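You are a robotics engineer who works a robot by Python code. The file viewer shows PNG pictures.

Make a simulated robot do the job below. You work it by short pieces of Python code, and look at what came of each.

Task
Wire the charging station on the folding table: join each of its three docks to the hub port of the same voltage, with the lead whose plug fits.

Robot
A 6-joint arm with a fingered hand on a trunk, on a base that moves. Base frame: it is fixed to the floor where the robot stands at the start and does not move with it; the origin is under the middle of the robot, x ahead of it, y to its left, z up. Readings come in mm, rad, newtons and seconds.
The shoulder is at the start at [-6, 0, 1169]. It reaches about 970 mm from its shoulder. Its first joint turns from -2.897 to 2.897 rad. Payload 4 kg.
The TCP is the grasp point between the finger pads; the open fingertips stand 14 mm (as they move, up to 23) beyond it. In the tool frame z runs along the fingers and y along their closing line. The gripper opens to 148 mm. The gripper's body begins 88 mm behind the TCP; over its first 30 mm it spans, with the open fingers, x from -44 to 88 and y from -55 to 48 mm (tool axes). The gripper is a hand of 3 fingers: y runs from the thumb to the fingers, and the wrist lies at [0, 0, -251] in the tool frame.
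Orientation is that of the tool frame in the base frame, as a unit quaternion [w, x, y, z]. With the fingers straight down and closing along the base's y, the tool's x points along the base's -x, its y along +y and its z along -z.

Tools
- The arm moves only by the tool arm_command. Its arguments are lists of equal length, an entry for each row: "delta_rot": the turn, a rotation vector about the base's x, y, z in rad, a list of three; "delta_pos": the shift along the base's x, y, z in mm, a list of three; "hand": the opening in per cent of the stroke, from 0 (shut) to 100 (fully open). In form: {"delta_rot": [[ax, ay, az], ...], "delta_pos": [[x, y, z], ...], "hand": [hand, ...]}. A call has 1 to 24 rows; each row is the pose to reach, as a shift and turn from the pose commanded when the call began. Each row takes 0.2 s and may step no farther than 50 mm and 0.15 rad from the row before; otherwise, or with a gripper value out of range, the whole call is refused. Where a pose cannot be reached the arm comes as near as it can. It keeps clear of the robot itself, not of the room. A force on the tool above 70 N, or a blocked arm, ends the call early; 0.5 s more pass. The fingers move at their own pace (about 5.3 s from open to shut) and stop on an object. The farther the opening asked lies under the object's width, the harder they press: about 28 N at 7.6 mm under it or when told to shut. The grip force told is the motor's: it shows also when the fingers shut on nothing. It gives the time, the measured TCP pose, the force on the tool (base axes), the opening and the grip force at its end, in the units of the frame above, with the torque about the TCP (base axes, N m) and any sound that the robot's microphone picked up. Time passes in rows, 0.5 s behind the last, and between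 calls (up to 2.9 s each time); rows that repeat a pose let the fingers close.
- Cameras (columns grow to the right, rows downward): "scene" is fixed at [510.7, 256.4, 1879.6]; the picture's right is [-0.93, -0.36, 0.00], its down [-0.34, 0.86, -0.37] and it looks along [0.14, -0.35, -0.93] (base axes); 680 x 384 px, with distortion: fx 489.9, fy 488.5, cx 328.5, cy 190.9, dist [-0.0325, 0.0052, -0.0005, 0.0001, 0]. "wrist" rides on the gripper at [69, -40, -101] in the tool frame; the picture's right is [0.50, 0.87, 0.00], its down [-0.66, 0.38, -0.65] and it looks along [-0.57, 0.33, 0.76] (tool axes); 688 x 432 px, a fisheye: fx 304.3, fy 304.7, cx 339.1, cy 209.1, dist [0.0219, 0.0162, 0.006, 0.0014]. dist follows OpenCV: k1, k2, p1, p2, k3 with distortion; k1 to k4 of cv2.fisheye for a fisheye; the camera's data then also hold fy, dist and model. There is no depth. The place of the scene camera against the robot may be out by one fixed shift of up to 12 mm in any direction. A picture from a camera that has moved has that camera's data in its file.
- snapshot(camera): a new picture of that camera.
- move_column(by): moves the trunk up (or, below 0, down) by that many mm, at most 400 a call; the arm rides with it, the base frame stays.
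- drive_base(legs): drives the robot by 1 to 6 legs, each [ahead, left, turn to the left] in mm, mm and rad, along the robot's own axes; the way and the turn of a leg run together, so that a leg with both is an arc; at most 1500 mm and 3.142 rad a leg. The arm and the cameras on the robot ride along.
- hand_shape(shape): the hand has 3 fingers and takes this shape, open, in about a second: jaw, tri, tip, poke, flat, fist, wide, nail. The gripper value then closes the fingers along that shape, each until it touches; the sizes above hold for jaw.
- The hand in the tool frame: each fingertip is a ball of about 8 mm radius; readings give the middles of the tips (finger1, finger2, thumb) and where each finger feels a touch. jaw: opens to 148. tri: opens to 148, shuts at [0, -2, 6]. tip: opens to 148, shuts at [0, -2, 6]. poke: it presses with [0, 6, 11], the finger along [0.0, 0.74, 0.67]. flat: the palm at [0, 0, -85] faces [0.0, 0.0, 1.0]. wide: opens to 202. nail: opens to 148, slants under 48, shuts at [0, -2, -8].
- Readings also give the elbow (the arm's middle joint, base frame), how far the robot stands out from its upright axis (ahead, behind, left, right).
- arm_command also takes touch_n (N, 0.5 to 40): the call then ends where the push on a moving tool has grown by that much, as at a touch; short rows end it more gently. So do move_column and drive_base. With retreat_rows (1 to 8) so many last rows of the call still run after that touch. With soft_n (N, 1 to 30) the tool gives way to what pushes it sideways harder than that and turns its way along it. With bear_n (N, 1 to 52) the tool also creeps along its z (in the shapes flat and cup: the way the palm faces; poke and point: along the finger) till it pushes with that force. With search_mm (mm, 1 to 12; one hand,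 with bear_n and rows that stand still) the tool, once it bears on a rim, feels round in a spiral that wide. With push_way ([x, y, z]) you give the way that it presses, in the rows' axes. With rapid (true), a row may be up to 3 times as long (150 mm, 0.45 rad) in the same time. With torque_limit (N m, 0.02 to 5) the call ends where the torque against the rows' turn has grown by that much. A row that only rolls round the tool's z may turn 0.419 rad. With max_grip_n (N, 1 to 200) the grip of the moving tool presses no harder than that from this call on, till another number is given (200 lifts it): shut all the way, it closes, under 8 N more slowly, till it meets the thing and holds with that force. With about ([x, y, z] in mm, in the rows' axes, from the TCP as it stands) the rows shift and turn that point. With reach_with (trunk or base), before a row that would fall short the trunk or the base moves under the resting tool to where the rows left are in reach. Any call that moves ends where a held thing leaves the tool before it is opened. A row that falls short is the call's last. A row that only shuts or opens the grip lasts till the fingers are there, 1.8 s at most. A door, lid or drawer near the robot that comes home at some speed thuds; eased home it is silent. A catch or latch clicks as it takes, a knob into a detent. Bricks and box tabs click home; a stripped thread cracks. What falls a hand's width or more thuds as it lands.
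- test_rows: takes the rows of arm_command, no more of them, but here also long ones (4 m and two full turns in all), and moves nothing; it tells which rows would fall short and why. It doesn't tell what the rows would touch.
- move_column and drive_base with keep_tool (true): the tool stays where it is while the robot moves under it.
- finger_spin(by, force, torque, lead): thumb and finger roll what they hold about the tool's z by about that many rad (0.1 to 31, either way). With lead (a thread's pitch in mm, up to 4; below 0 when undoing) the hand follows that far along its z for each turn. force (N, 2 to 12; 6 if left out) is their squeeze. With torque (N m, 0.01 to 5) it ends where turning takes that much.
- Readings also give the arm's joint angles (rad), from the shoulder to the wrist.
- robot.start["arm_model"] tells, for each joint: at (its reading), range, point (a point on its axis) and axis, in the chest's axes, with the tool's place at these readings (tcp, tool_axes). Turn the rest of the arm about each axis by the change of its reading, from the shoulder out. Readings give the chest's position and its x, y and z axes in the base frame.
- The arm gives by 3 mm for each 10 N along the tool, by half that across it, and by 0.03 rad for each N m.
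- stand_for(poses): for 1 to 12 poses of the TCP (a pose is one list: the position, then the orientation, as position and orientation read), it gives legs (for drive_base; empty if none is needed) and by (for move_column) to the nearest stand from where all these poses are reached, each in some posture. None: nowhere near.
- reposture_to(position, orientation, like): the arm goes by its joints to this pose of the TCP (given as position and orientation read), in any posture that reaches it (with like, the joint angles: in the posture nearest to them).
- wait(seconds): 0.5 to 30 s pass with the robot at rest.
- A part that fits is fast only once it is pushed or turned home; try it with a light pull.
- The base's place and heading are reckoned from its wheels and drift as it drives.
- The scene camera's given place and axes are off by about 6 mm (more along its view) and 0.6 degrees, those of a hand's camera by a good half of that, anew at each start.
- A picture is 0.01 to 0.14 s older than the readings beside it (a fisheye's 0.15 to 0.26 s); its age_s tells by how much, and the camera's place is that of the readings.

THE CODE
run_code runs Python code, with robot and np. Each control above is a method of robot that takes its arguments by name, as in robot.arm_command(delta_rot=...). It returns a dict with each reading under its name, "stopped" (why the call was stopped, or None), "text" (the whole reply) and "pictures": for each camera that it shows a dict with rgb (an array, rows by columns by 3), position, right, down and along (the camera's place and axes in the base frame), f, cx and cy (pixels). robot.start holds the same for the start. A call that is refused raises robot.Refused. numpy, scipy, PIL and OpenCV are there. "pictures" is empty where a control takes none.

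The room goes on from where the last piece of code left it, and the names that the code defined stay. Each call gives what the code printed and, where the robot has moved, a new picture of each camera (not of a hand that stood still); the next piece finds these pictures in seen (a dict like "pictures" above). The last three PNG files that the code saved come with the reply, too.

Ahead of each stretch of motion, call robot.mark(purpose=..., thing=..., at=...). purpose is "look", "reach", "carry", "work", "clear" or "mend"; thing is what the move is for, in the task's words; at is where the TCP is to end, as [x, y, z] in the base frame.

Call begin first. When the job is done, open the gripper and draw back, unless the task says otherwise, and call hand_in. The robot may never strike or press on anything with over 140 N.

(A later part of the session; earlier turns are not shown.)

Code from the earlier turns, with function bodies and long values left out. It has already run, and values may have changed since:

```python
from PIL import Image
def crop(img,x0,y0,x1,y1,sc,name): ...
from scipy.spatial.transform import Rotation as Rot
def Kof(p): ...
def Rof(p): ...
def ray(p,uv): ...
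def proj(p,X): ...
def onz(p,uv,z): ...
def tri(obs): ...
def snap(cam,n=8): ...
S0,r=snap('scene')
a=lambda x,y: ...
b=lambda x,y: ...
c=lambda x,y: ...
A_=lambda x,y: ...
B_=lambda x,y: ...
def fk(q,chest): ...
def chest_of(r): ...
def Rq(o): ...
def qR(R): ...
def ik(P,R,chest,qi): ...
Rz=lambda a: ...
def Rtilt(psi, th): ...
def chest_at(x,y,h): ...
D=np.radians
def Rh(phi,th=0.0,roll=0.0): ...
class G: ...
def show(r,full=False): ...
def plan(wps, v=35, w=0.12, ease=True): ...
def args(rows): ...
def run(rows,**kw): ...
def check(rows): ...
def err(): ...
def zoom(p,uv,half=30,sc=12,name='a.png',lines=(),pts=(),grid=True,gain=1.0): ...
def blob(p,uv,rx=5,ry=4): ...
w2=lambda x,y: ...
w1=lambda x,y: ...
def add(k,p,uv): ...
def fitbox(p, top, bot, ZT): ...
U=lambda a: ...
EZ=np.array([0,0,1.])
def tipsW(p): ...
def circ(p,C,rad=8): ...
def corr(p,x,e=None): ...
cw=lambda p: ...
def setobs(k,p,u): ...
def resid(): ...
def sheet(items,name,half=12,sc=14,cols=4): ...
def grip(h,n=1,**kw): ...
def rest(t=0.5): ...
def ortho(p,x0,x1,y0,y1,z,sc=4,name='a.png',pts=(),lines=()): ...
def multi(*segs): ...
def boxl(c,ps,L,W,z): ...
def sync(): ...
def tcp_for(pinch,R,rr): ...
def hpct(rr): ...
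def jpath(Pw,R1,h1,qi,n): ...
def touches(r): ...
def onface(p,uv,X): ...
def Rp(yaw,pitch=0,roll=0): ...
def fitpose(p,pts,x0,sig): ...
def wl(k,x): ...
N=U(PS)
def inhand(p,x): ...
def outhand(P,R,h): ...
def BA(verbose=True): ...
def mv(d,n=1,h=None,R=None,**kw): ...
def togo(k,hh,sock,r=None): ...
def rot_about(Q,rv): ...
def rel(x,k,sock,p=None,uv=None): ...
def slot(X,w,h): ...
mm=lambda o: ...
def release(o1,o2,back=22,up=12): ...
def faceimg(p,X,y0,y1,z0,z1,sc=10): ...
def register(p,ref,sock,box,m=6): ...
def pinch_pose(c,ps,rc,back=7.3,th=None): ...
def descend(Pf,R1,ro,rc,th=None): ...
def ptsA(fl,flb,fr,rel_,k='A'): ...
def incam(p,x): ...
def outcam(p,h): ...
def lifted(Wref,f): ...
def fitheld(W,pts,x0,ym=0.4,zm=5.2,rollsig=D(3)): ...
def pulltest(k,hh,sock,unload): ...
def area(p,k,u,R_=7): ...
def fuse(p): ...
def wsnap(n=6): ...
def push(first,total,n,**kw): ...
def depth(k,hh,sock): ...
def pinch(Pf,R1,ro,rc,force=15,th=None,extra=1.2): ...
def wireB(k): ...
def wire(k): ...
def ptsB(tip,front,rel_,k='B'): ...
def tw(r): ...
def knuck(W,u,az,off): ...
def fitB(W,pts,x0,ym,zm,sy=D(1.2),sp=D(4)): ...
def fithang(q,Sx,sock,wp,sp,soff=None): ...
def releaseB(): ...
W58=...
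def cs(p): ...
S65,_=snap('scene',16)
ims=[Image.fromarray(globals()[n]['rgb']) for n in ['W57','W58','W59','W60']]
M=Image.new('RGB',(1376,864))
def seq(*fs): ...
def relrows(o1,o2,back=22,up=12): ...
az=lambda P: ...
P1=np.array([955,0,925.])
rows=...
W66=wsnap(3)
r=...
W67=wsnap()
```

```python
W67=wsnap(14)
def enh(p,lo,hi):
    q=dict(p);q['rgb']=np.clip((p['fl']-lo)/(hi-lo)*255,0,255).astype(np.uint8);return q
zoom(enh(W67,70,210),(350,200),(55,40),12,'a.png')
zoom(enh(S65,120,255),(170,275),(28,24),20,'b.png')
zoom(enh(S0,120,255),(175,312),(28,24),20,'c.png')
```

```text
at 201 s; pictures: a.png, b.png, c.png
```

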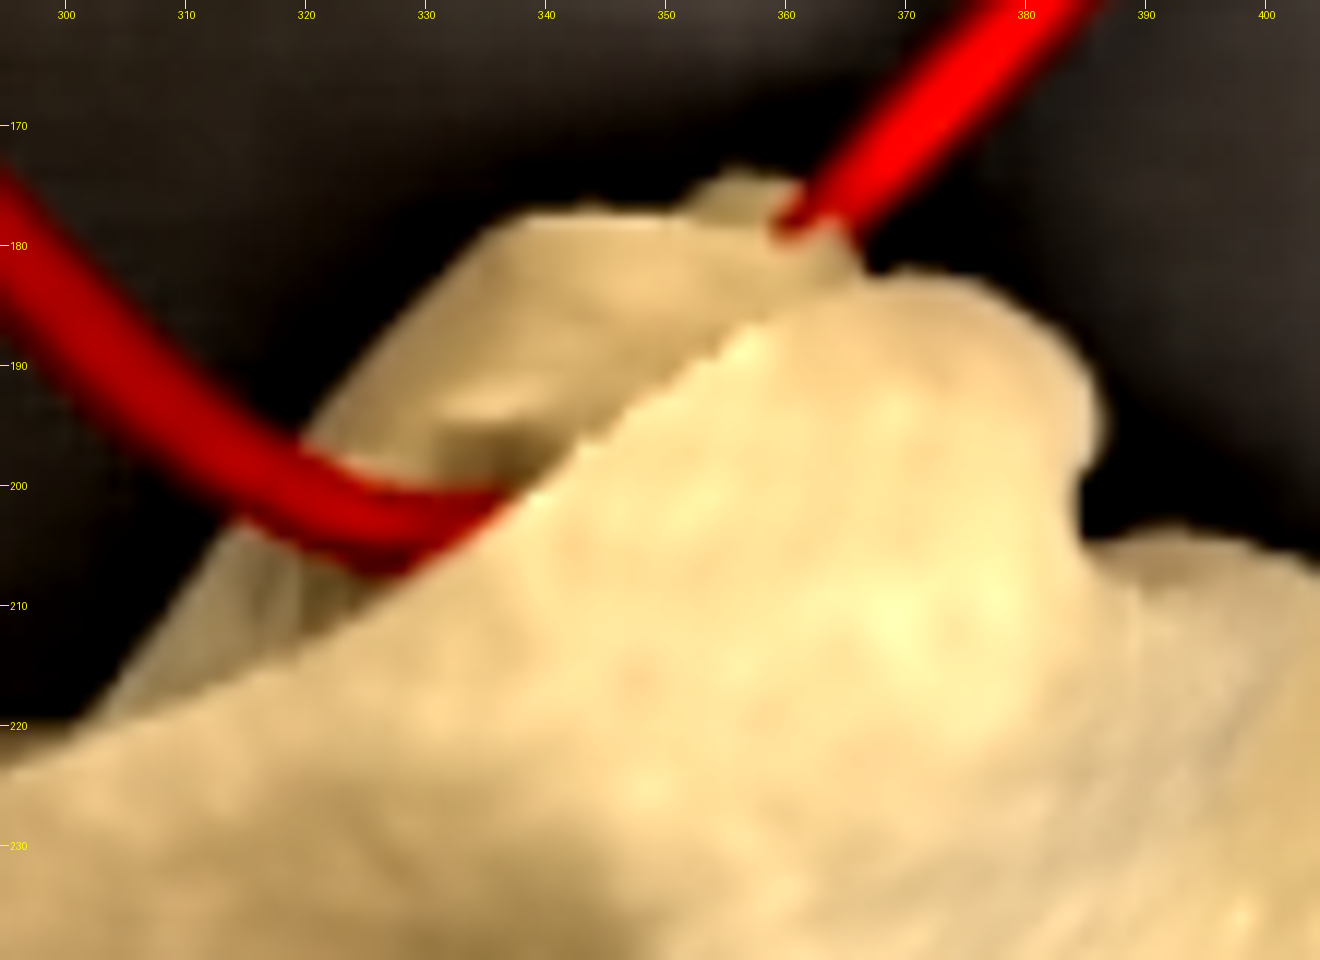

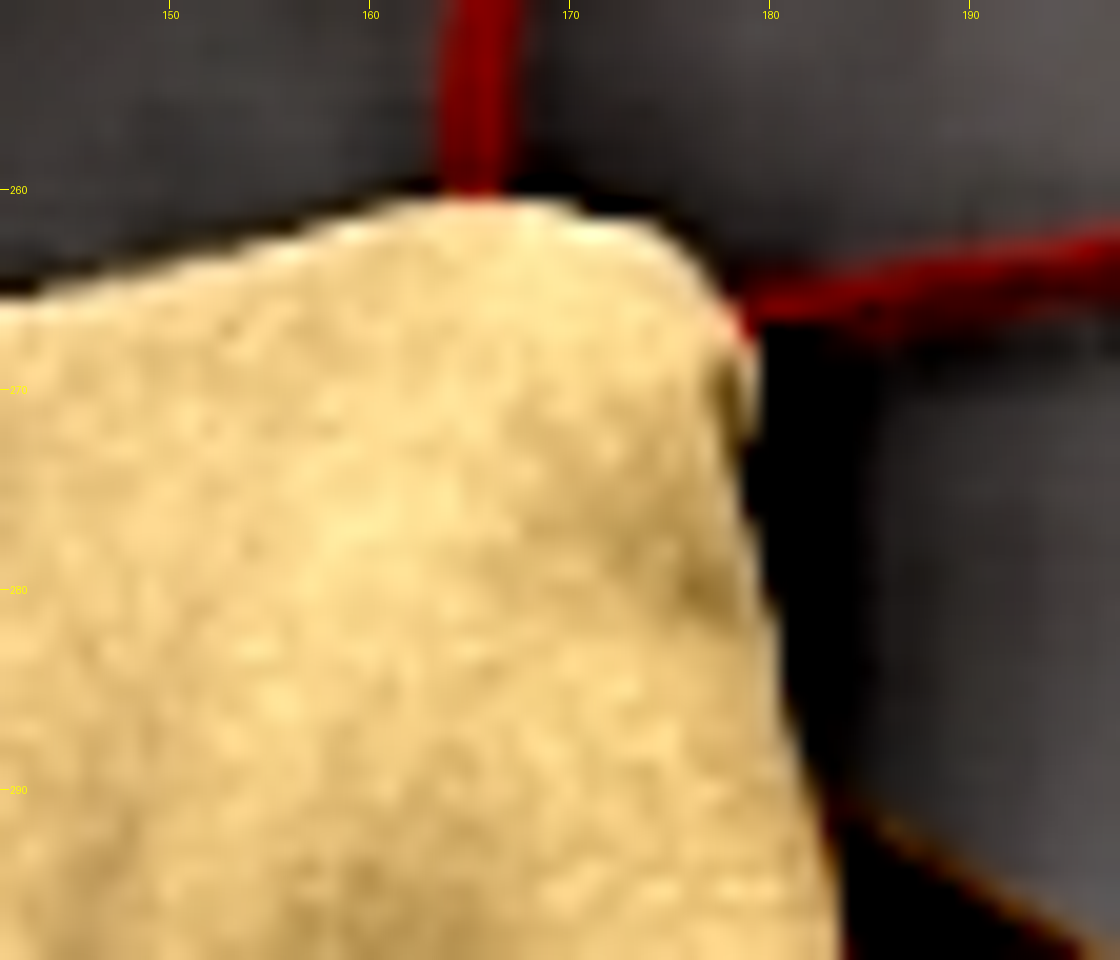

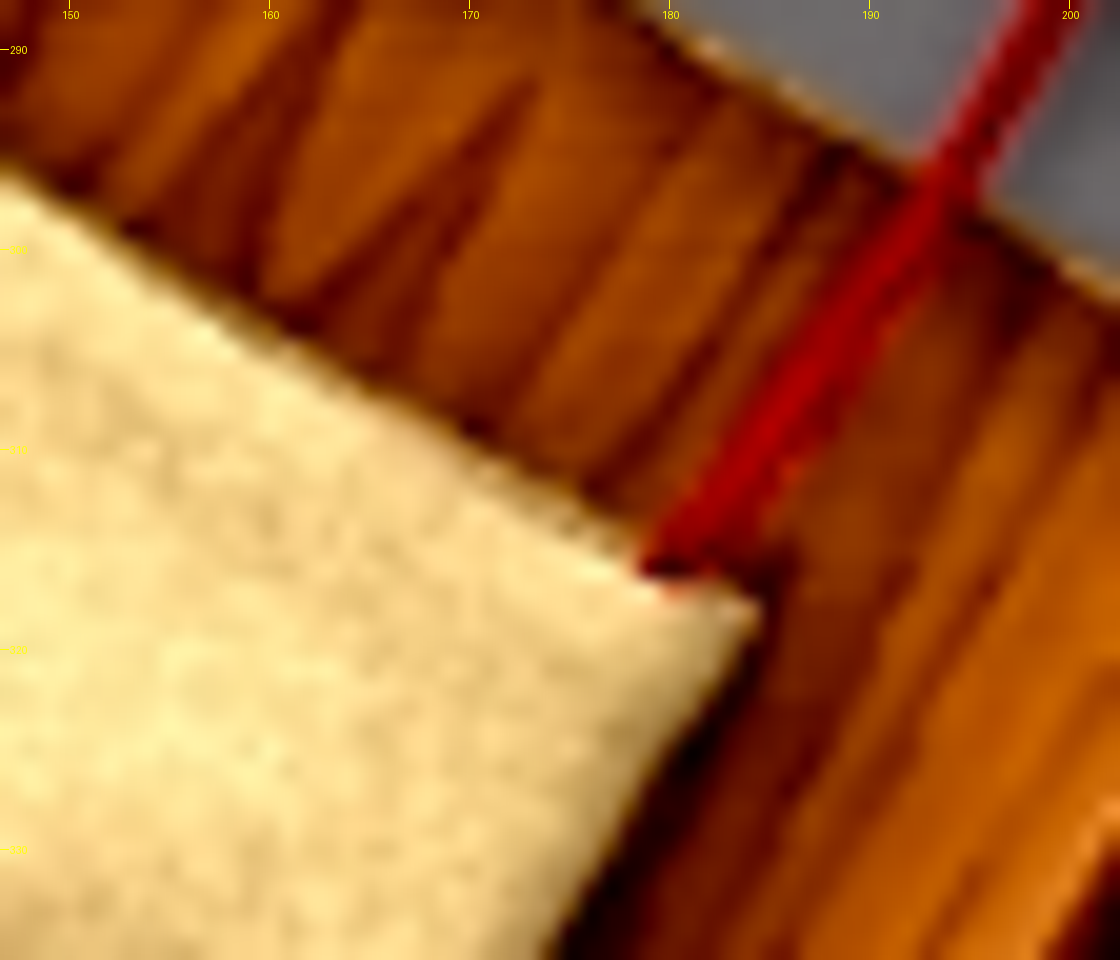

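```python
for n in ['W%d'%i for i in range(44,67)]:
    w=globals()[n];u=proj(cw(w),np.array([[865,250,812.],[985,230,812.]]));d=(np.array([[865,250,812.],[985,230,812.]])-w['position'])@np.array(w['along'])
    if ((u[:,0]>0)&(u[:,0]<688)&(u[:,1]>0)&(u[:,1]<432)&(d>0)).any(): print(n,u.round())
zoom(enh(W58,40,190),(90,340),(90,90),5,'a.png')
zoom(enh(S0,120,255),(130,290),(28,24),20,'b.png')
ortho(cw(W67),780,1070,50,330,816,4,'c.png')
print(tri([(cw(W67),(363,177)),(cs(S65),(178.5,266))]),tri([(cw(W67),(217,270)),(cs(S65),(108,272))]),tri([(cw(W67),(449,245)),(cs(S65),(182,315))]),tri([(cw(W67),(366,184)),(cs(S65),(174,262))]))
```

```text
W58 [[309. 408.]
 [159. 325.]]
W59 [[317. 440.]
 [157. 376.]]
(array([915.77, 154.08, 821.72]), [0.7, 0.7]) (array([1055.7 ,  223.21,  819.52]), [0.4, 0.4]) (array([860.06, 244.56, 810.73]), [2.2, 2.2]) (array([918.05, 149.95, 838.78]), [3.9, 3.9])
at 201 s; pictures: a.png, b.png, c.png
```

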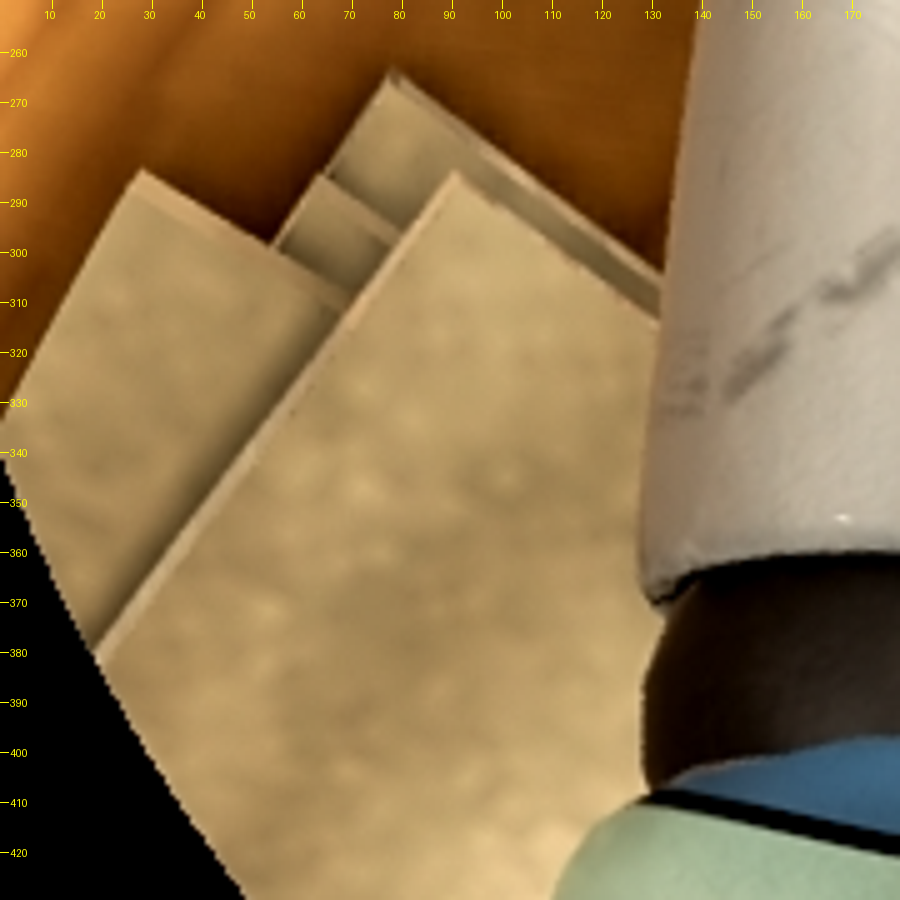

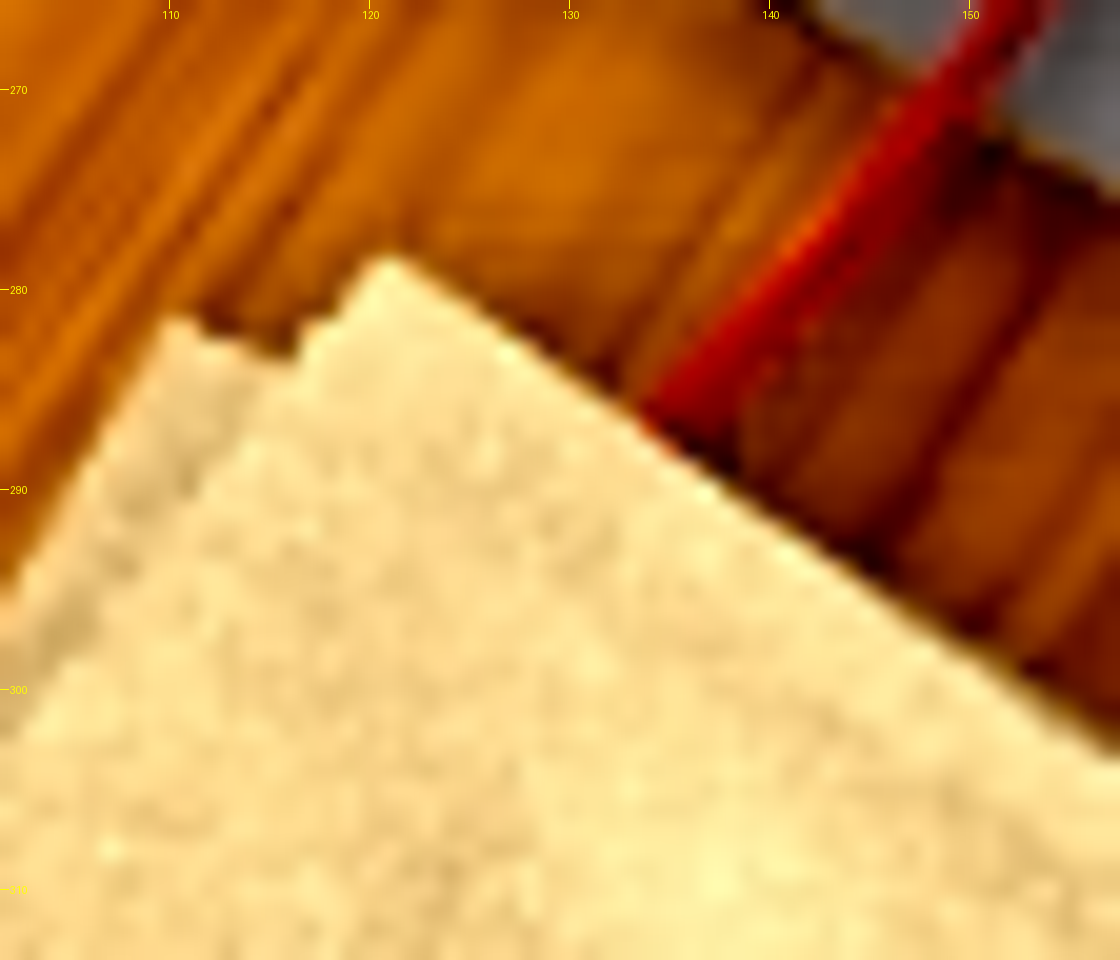

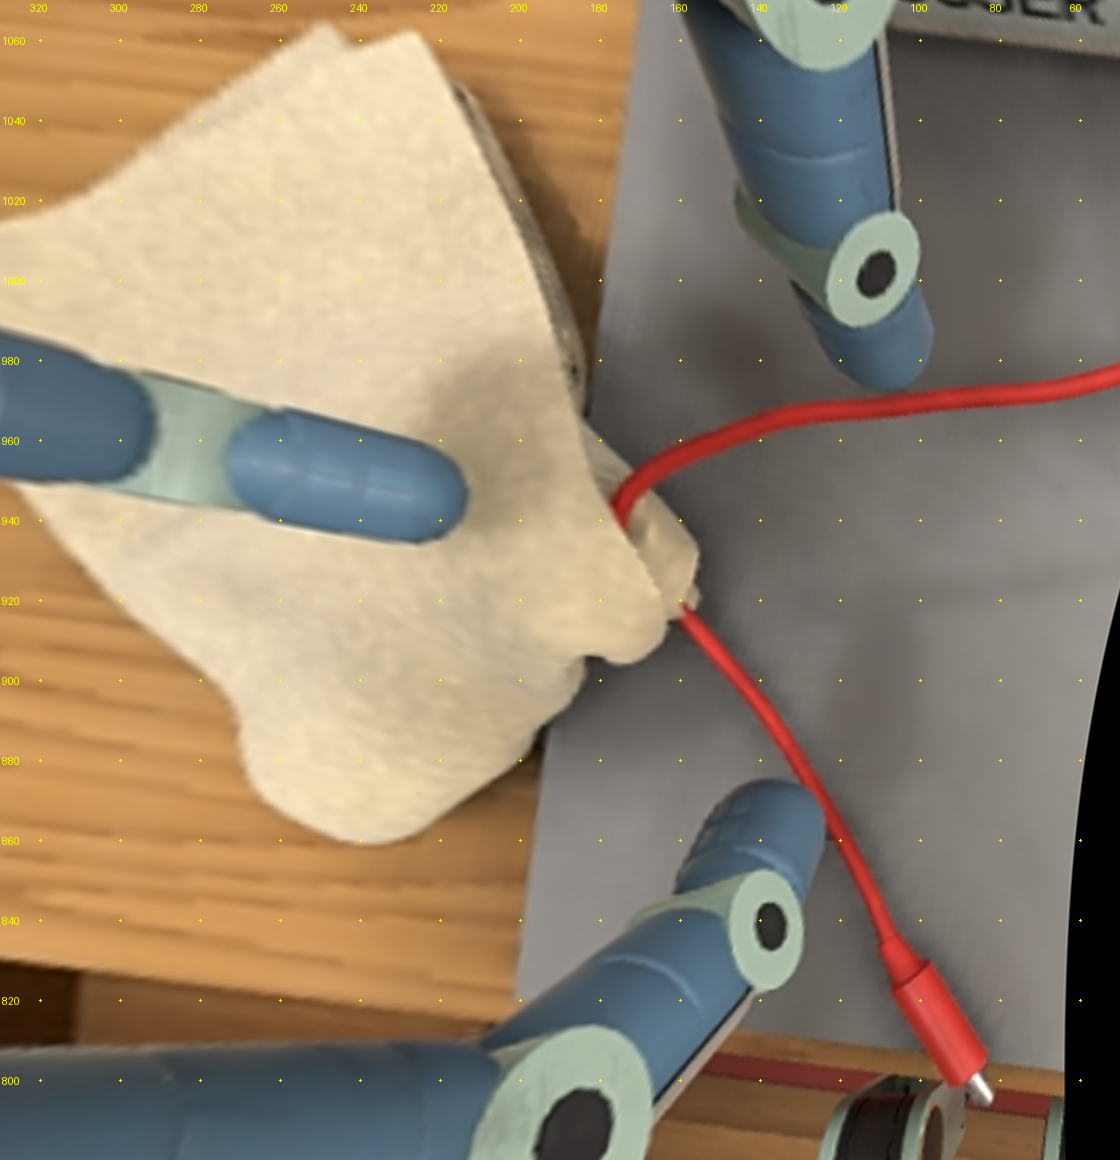

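```python
Pc=np.array([935,233,828.]);Rc=Rh(D(200));hc=hpct(43)
robot.mark(purpose="mend",thing="folded cloth dragged by the red lead",at=Pc.tolist())
rows=plan([(np.array([932,205,868.]),Rc,hc),(np.array([935,231,858.]),Rc,hc),(np.array([935,233,846.]),Rc,hc)],v=22)
run(rows)
r=run([(np.array([935,233,z]),Rc,hc) for z in np.arange(842,817,-2.5)],touch_n=3)
show(r);print(touches(r));W68=wsnap();Image.fromarray(W68['rgb']).resize((1376,864),Image.BICUBIC).save('a.png')
```

```text
STOPPED: stopped in row 8: the force on the tool changed by as much as was asked; the commanded pose now lies on the row's line, as far along as the tool got
time: 204.8
position: [935.0, 233.4, 829.0]
orientation: [0.002, -0.422, 0.907, -0.005]
wrist_force: [0.2, 0.2, 2.8]
torque: [0.01, 0.01, 0.07]
grip_width: 70.1
gripper_force: 0.1
fingertips: [[37.6, 20.8, 5.7], [-36.7, 21.3, 5.8], [-0.3, -42.9, 5.6]]
joint angles: [-0.105, 0.927, 0.0, 1.536, -0.028, 0.604, -2.316]
joints allow a turn about the tool's z of: [5.236, -0.698]
chest position: [342.3, 176.5, 1170.9]
stopped in row 8: the force on the tool changed by as much as was asked; the commanded pose now lies on the row's line, as far along as the tool got
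[]
at 205 s; pictures: scene, wrist, a.png
```

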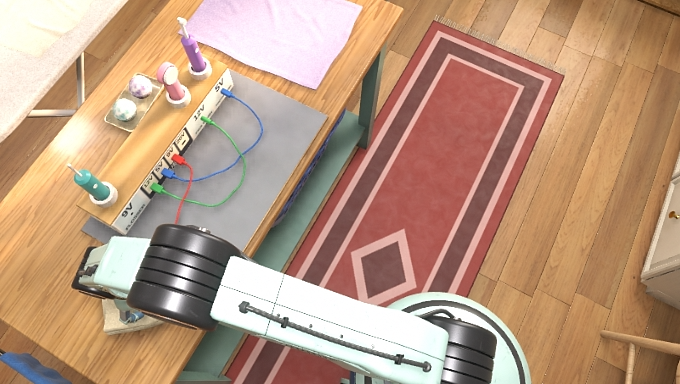

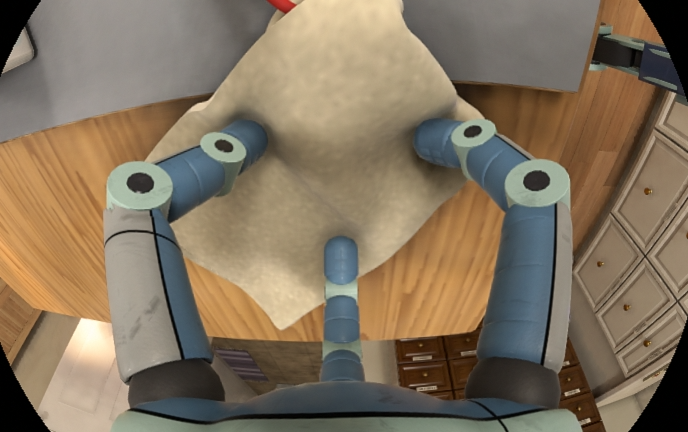

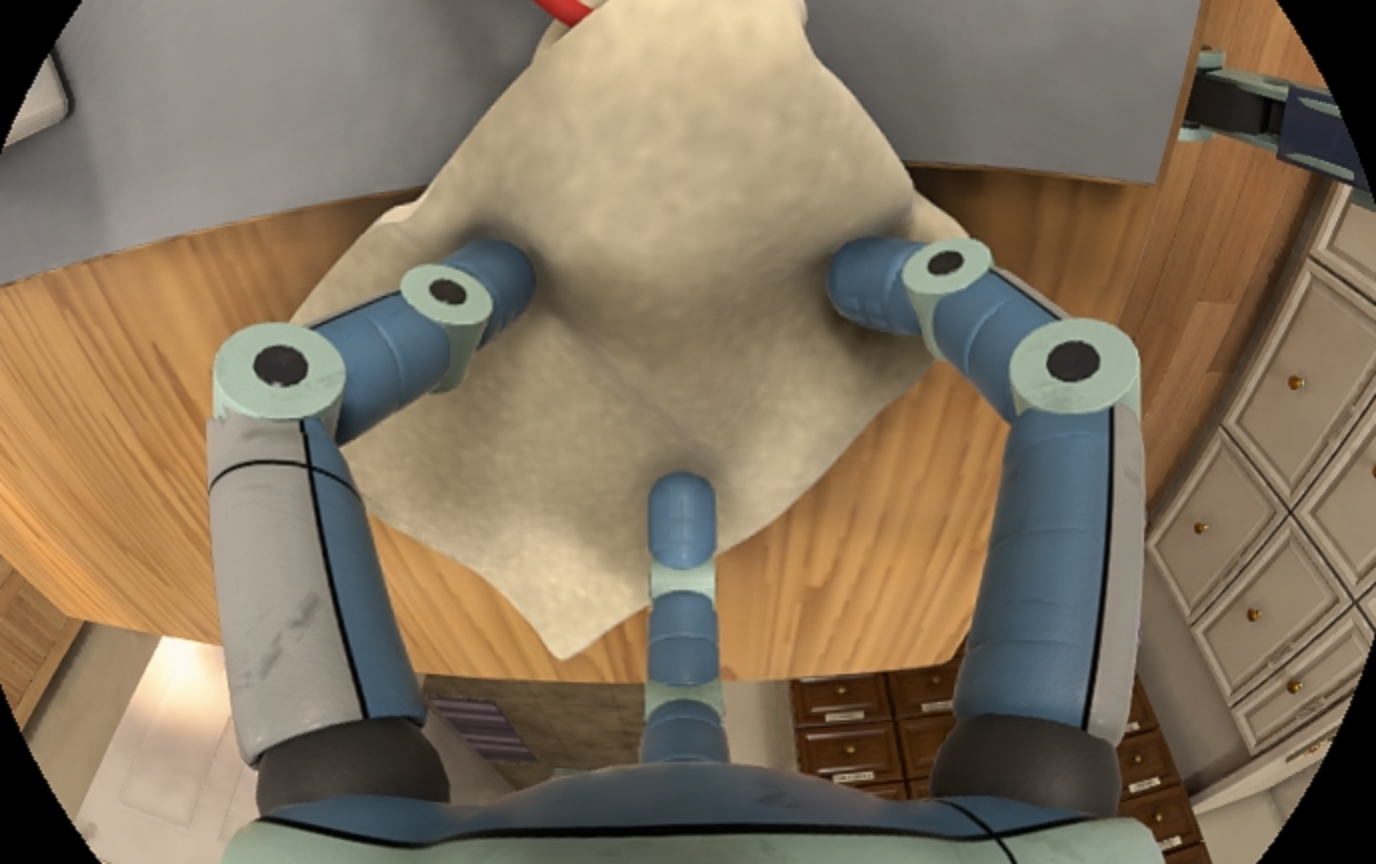

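```python
Pc0=G.P.copy();Rc0=G.R.copy()
def slide(t): return (Pc0+np.array([-5.5,83,0])*t,Rot.from_rotvec([0,0,D(-39)*t]).as_matrix()@Rc0,hc)
robot.mark(purpose="mend",thing="folded cloth back to its place",at=slide(1)[0].tolist())
r=run([slide(t) for t in np.linspace(0,.5,9)[1:]],bear_n=3);show(r)
W69=wsnap();S69,_=snap('scene');Image.fromarray(W69['rgb']).resize((1376,864),Image.BICUBIC).save('a.png')
zoom(S69,(170,240),(110,110),4,'b.png')
```

```text
time: 206.7
position: [931.9, 274.9, 828.1]
orientation: [0.001, -0.265, 0.964, -0.006]
wrist_force: [0.2, -2.0, 2.1]
torque: [-0.04, 0.0, 0.02]
grip_width: 70.1
gripper_force: 0.0
fingertips: [[37.5, 22.5, 6.1], [-36.7, 21.3, 5.8], [-0.3, -42.9, 5.6]]
joint angles: [-0.178, 0.939, 0.0, 1.515, -0.04, 0.62, -1.897]
joints allow a turn about the tool's z of: [4.887, -1.047]
chest position: [342.3, 176.5, 1170.9]
at 207 s; pictures: scene, wrist, a.png, b.png
```

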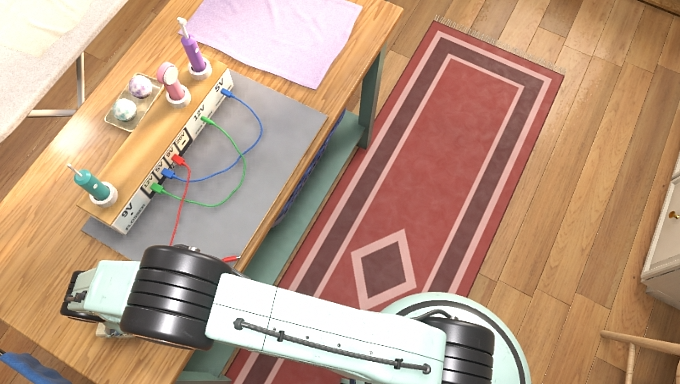

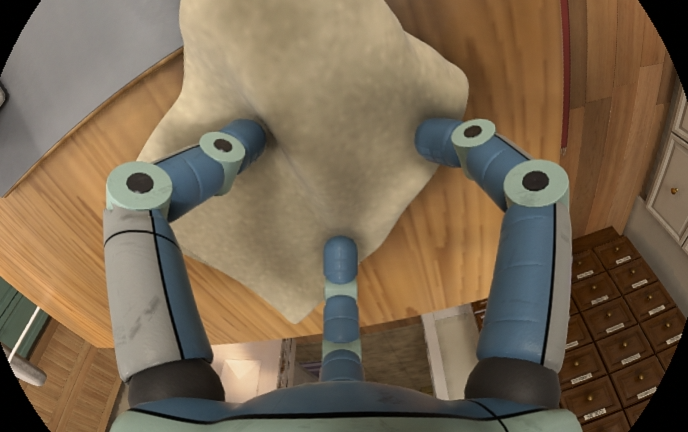

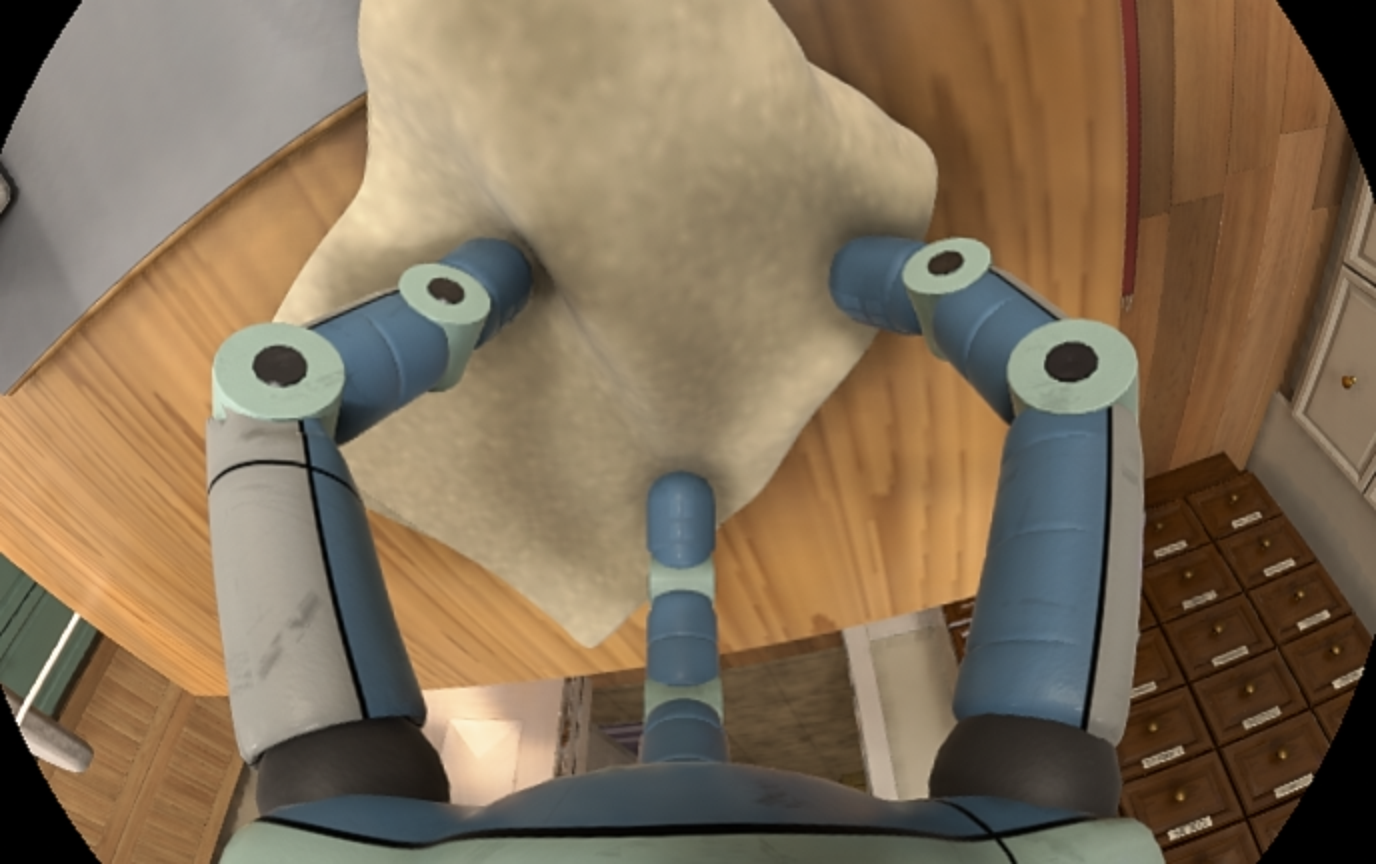

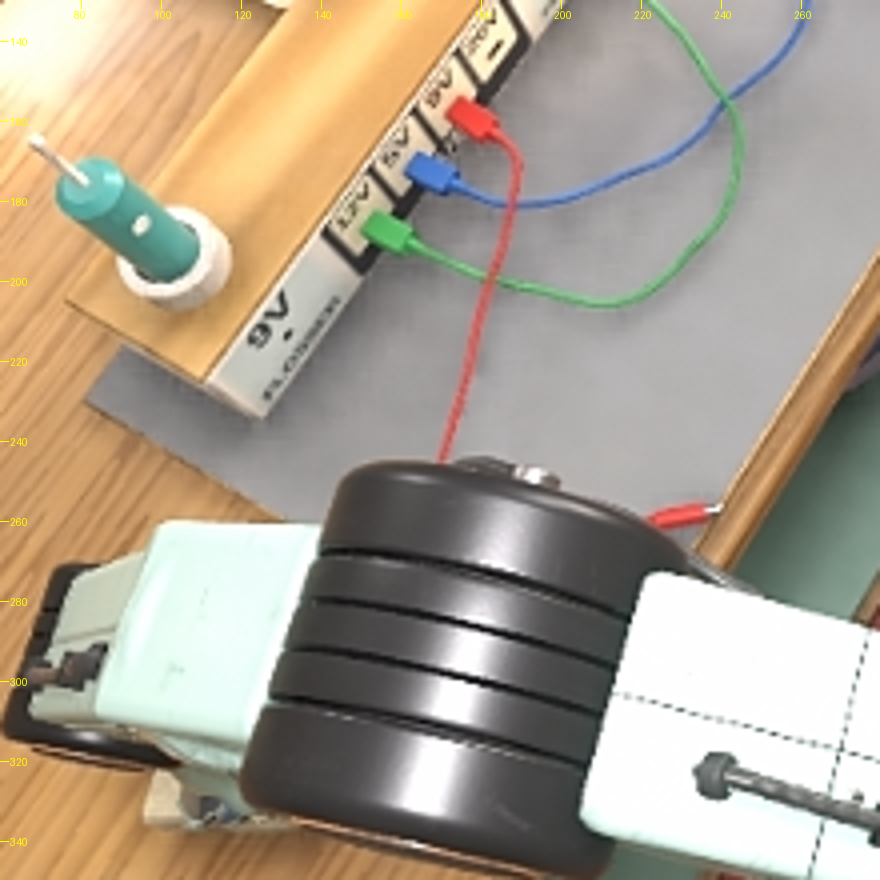

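```python
sync();P=G.P.copy();R=G.R
robot.mark(purpose="mend",thing="corner of the folded cloth caught on the red lead",at=[920,222,829])
rows=plan([(P+[0,-3,14],R,hc),(P+[-3,-20,38],R,hc+4),(np.array([920,205,872.]),Rh(D(195)),hpct(57))],v=20)
run(rows);rest()
W70=wsnap();S70,_=snap('scene');Image.fromarray(W70['rgb']).resize((1376,864),Image.BICUBIC).save('a.png')
ortho(cw(W70),780,1070,100,380,816,4,'c.png');
```

```text
at 209 s; pictures: scene, wrist, a.png, c.png
```

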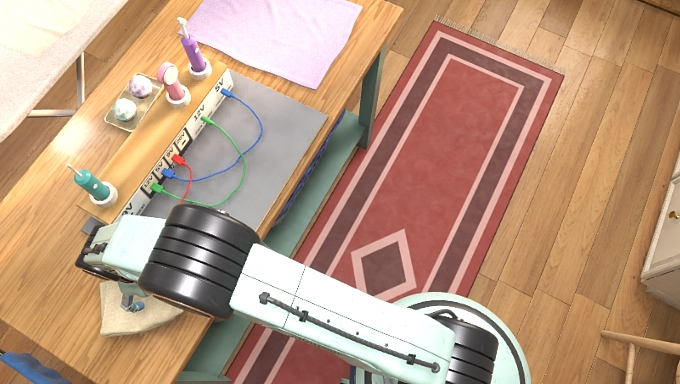

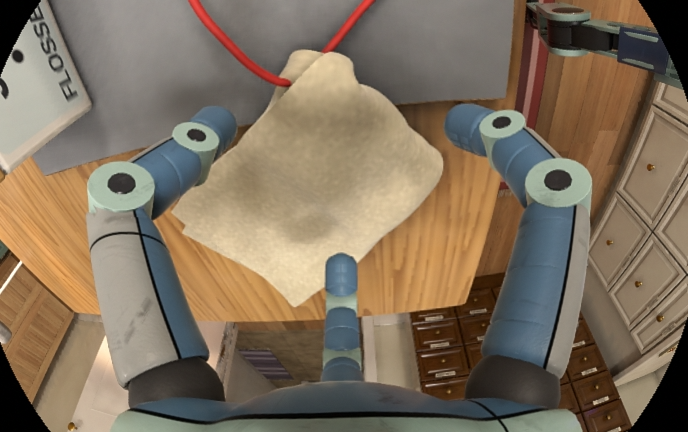

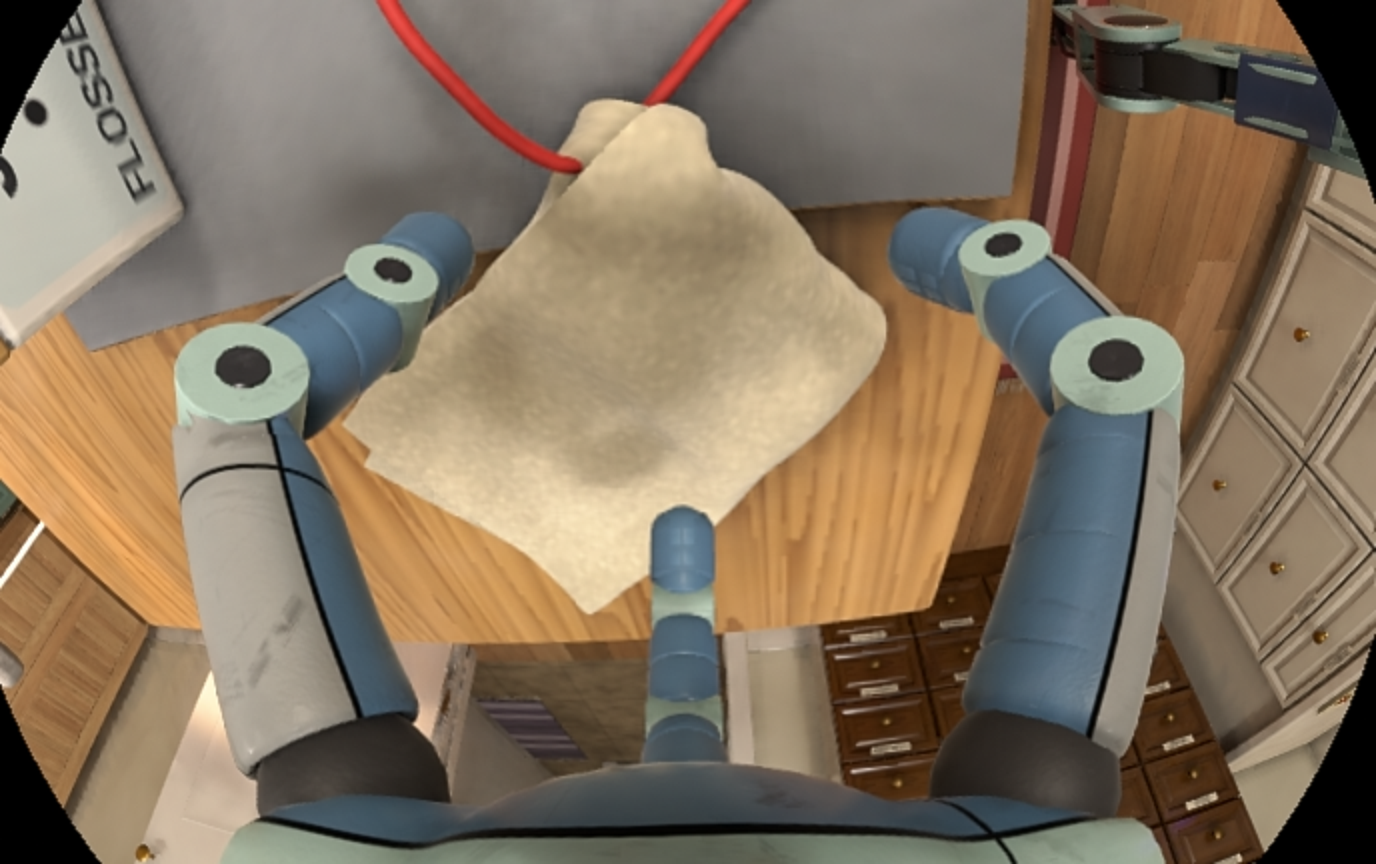

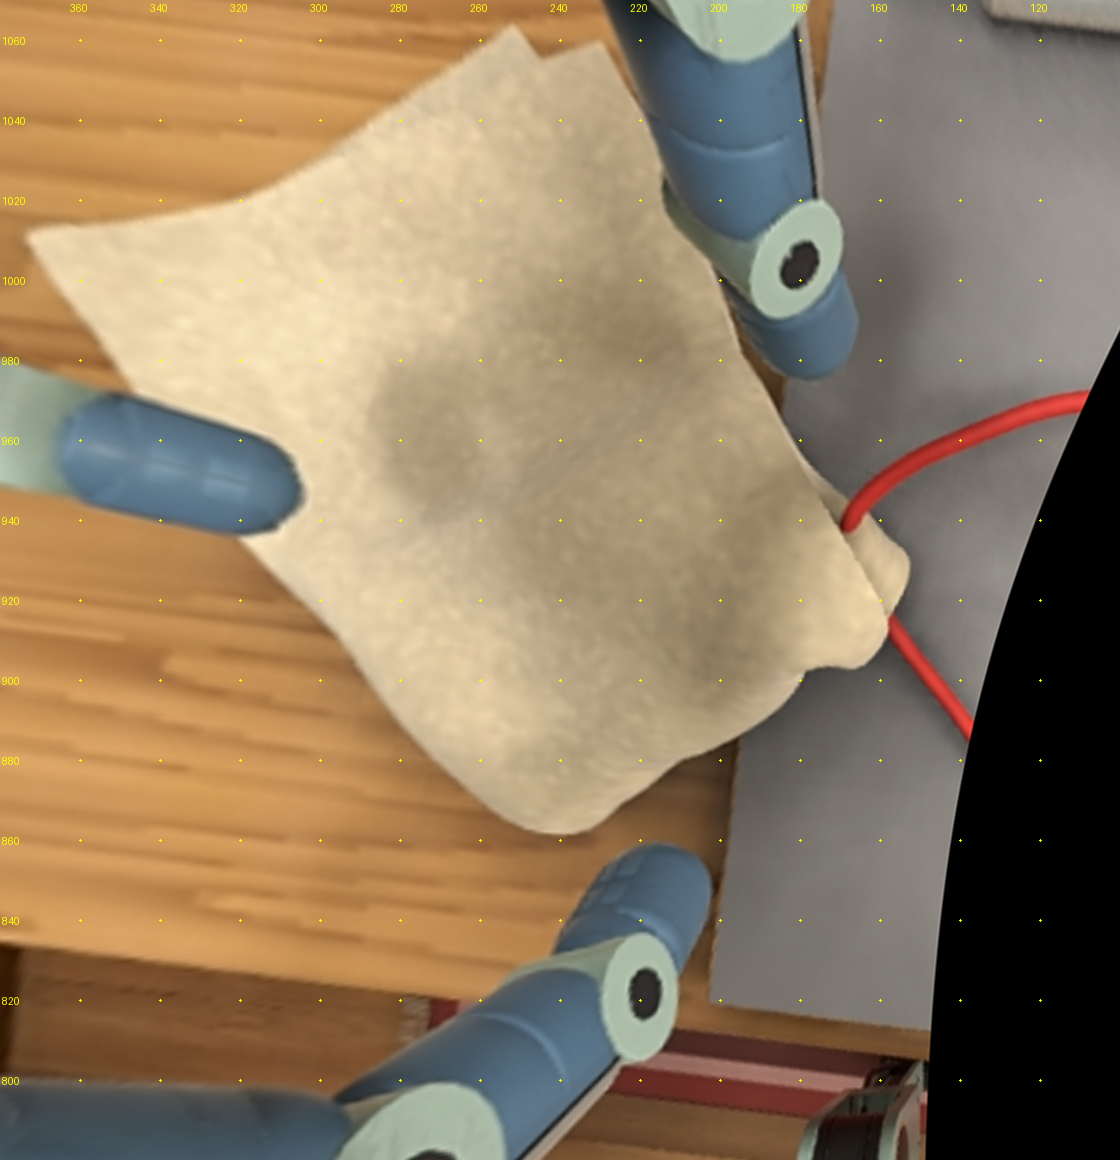

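```python
Rc=Rh(D(200));hc=hpct(49)
run(plan([(np.array([924,201,852.]),Rc,hc),(np.array([924,201,838.]),Rc,hc)],v=10))
r=run([(np.array([924,201,z]),Rc,hc) for z in (835,832,830,828.5)],touch_n=3)
r=grip(0,2,max_grip_n=14);rest();show(G.r)
W71=wsnap();Image.fromarray(W71['rgb']).resize((1376,864),Image.BICUBIC).save('a.png')
```

```text
time: 215.8
position: [924.9, 200.6, 827.4]
orientation: [0.0, -0.423, 0.906, 0.001]
wrist_force: [0.3, -0.2, 1.0]
mean force: [0.51, 0.05, 1.26]
torque: [-0.01, -0.04, 0.01]
grip_width: 20.8
gripper_force: 14.0
fingertips: [[13.0, 7.4, 5.1], [-15.3, 10.5, 5.4], [0.6, -14.9, 4.8]]
joint angles: [-0.045, 0.911, 0.0, 1.581, -0.002, 0.583, -2.398]
chest position: [342.4, 176.5, 1170.9]
at 216 s; pictures: scene, wrist, a.png
```

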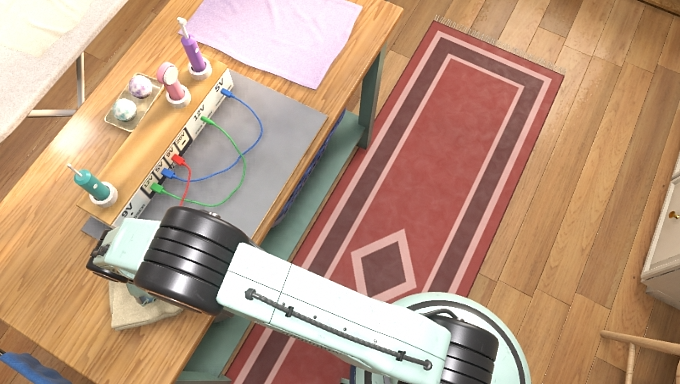

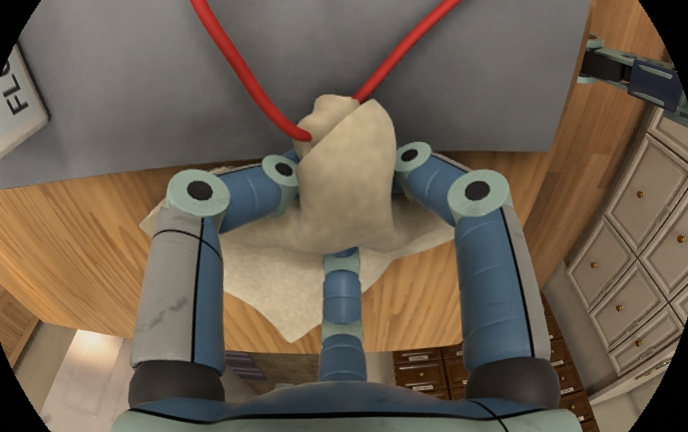

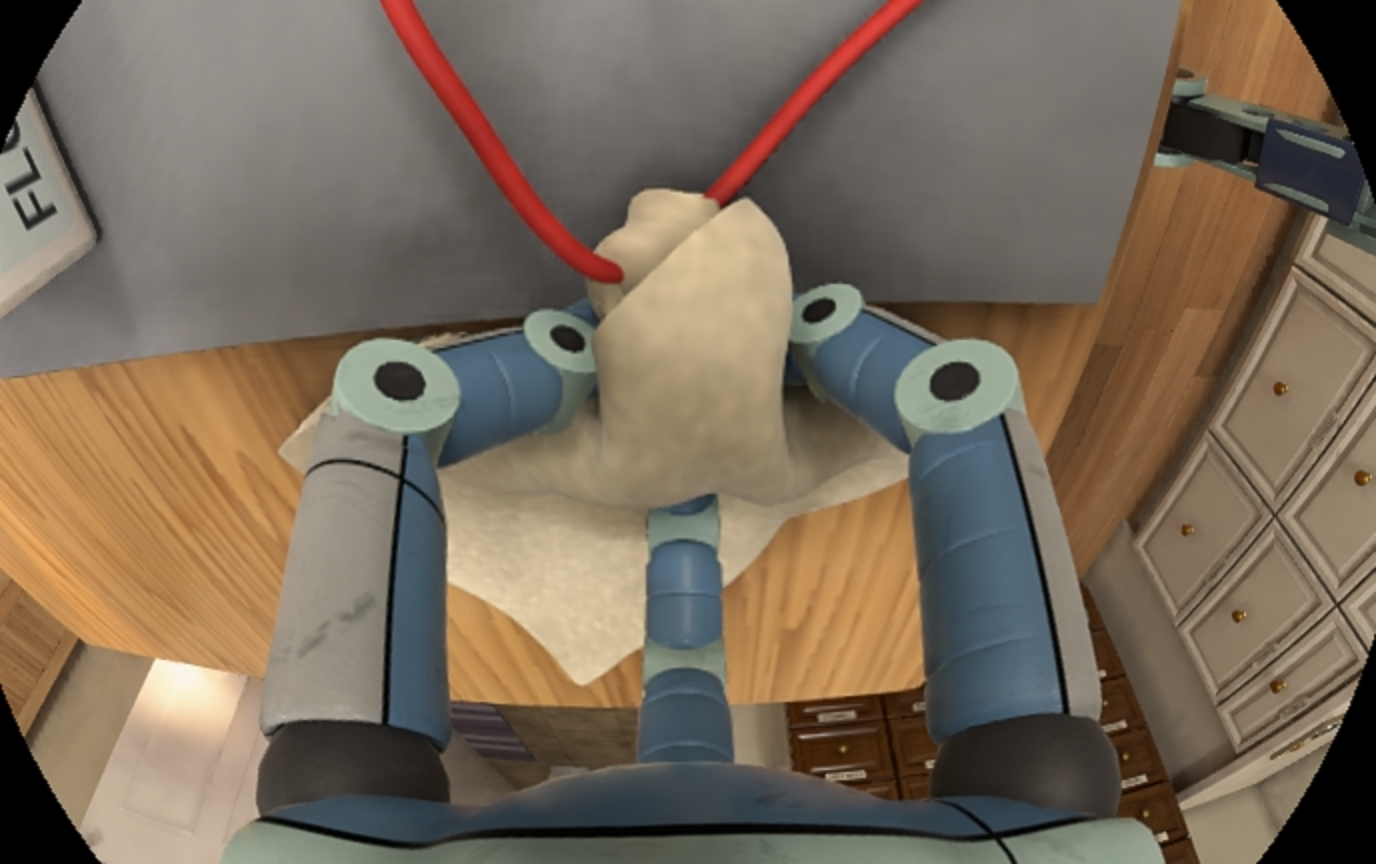

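```python
Pg=G.P.copy()
robot.mark(purpose="mend",thing="folded cloth off the red lead and back to its place",at=[900,297,829])
rows=[(Pg+[0,1,4],Rc,0),(Pg+[-1,4,8],Rc,0)]+[(Pg+np.array([-24,96,0])*t+[0,0,10],Rc,0) for t in np.arange(.08,.66,.04)]
r=run(rows,touch_n=4);show(r);rest();print(G.r['mean force'])
W72=wsnap();S72,_=snap('scene');Image.fromarray(W72['rgb']).resize((1376,864),Image.BICUBIC).save('a.png')
zoom(S72,(170,240),(110,110),4,'b.png')
```

```text
STOPPED: stopped in row 9: the force on the tool changed by as much as was asked; the commanded pose now lies on the row's line, as far along as the tool got
time: 218.0
position: [921.6, 221.2, 837.4]
orientation: [-0.001, -0.423, 0.906, 0.001]
wrist_force: [1.3, -2.6, -0.3]
torque: [0.01, -0.01, 0.0]
grip_width: 20.8
gripper_force: 14.1
fingertips: [[13.1, 6.7, 4.7], [-15.3, 10.5, 5.4], [0.6, -14.9, 4.8]]
joint angles: [-0.084, 0.885, 0.0, 1.6, -0.007, 0.588, -2.354]
joints allow a turn about the tool's z of: [5.236, -0.524]
chest position: [342.5, 176.4, 1170.9]
stopped in row 9: the force on the tool changed by as much as was asked; the commanded pose now lies on the row's line, as far along as the tool got
[0.26, -2.23, -0.44]
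at 219 s; pictures: scene, wrist, a.png, b.png
```

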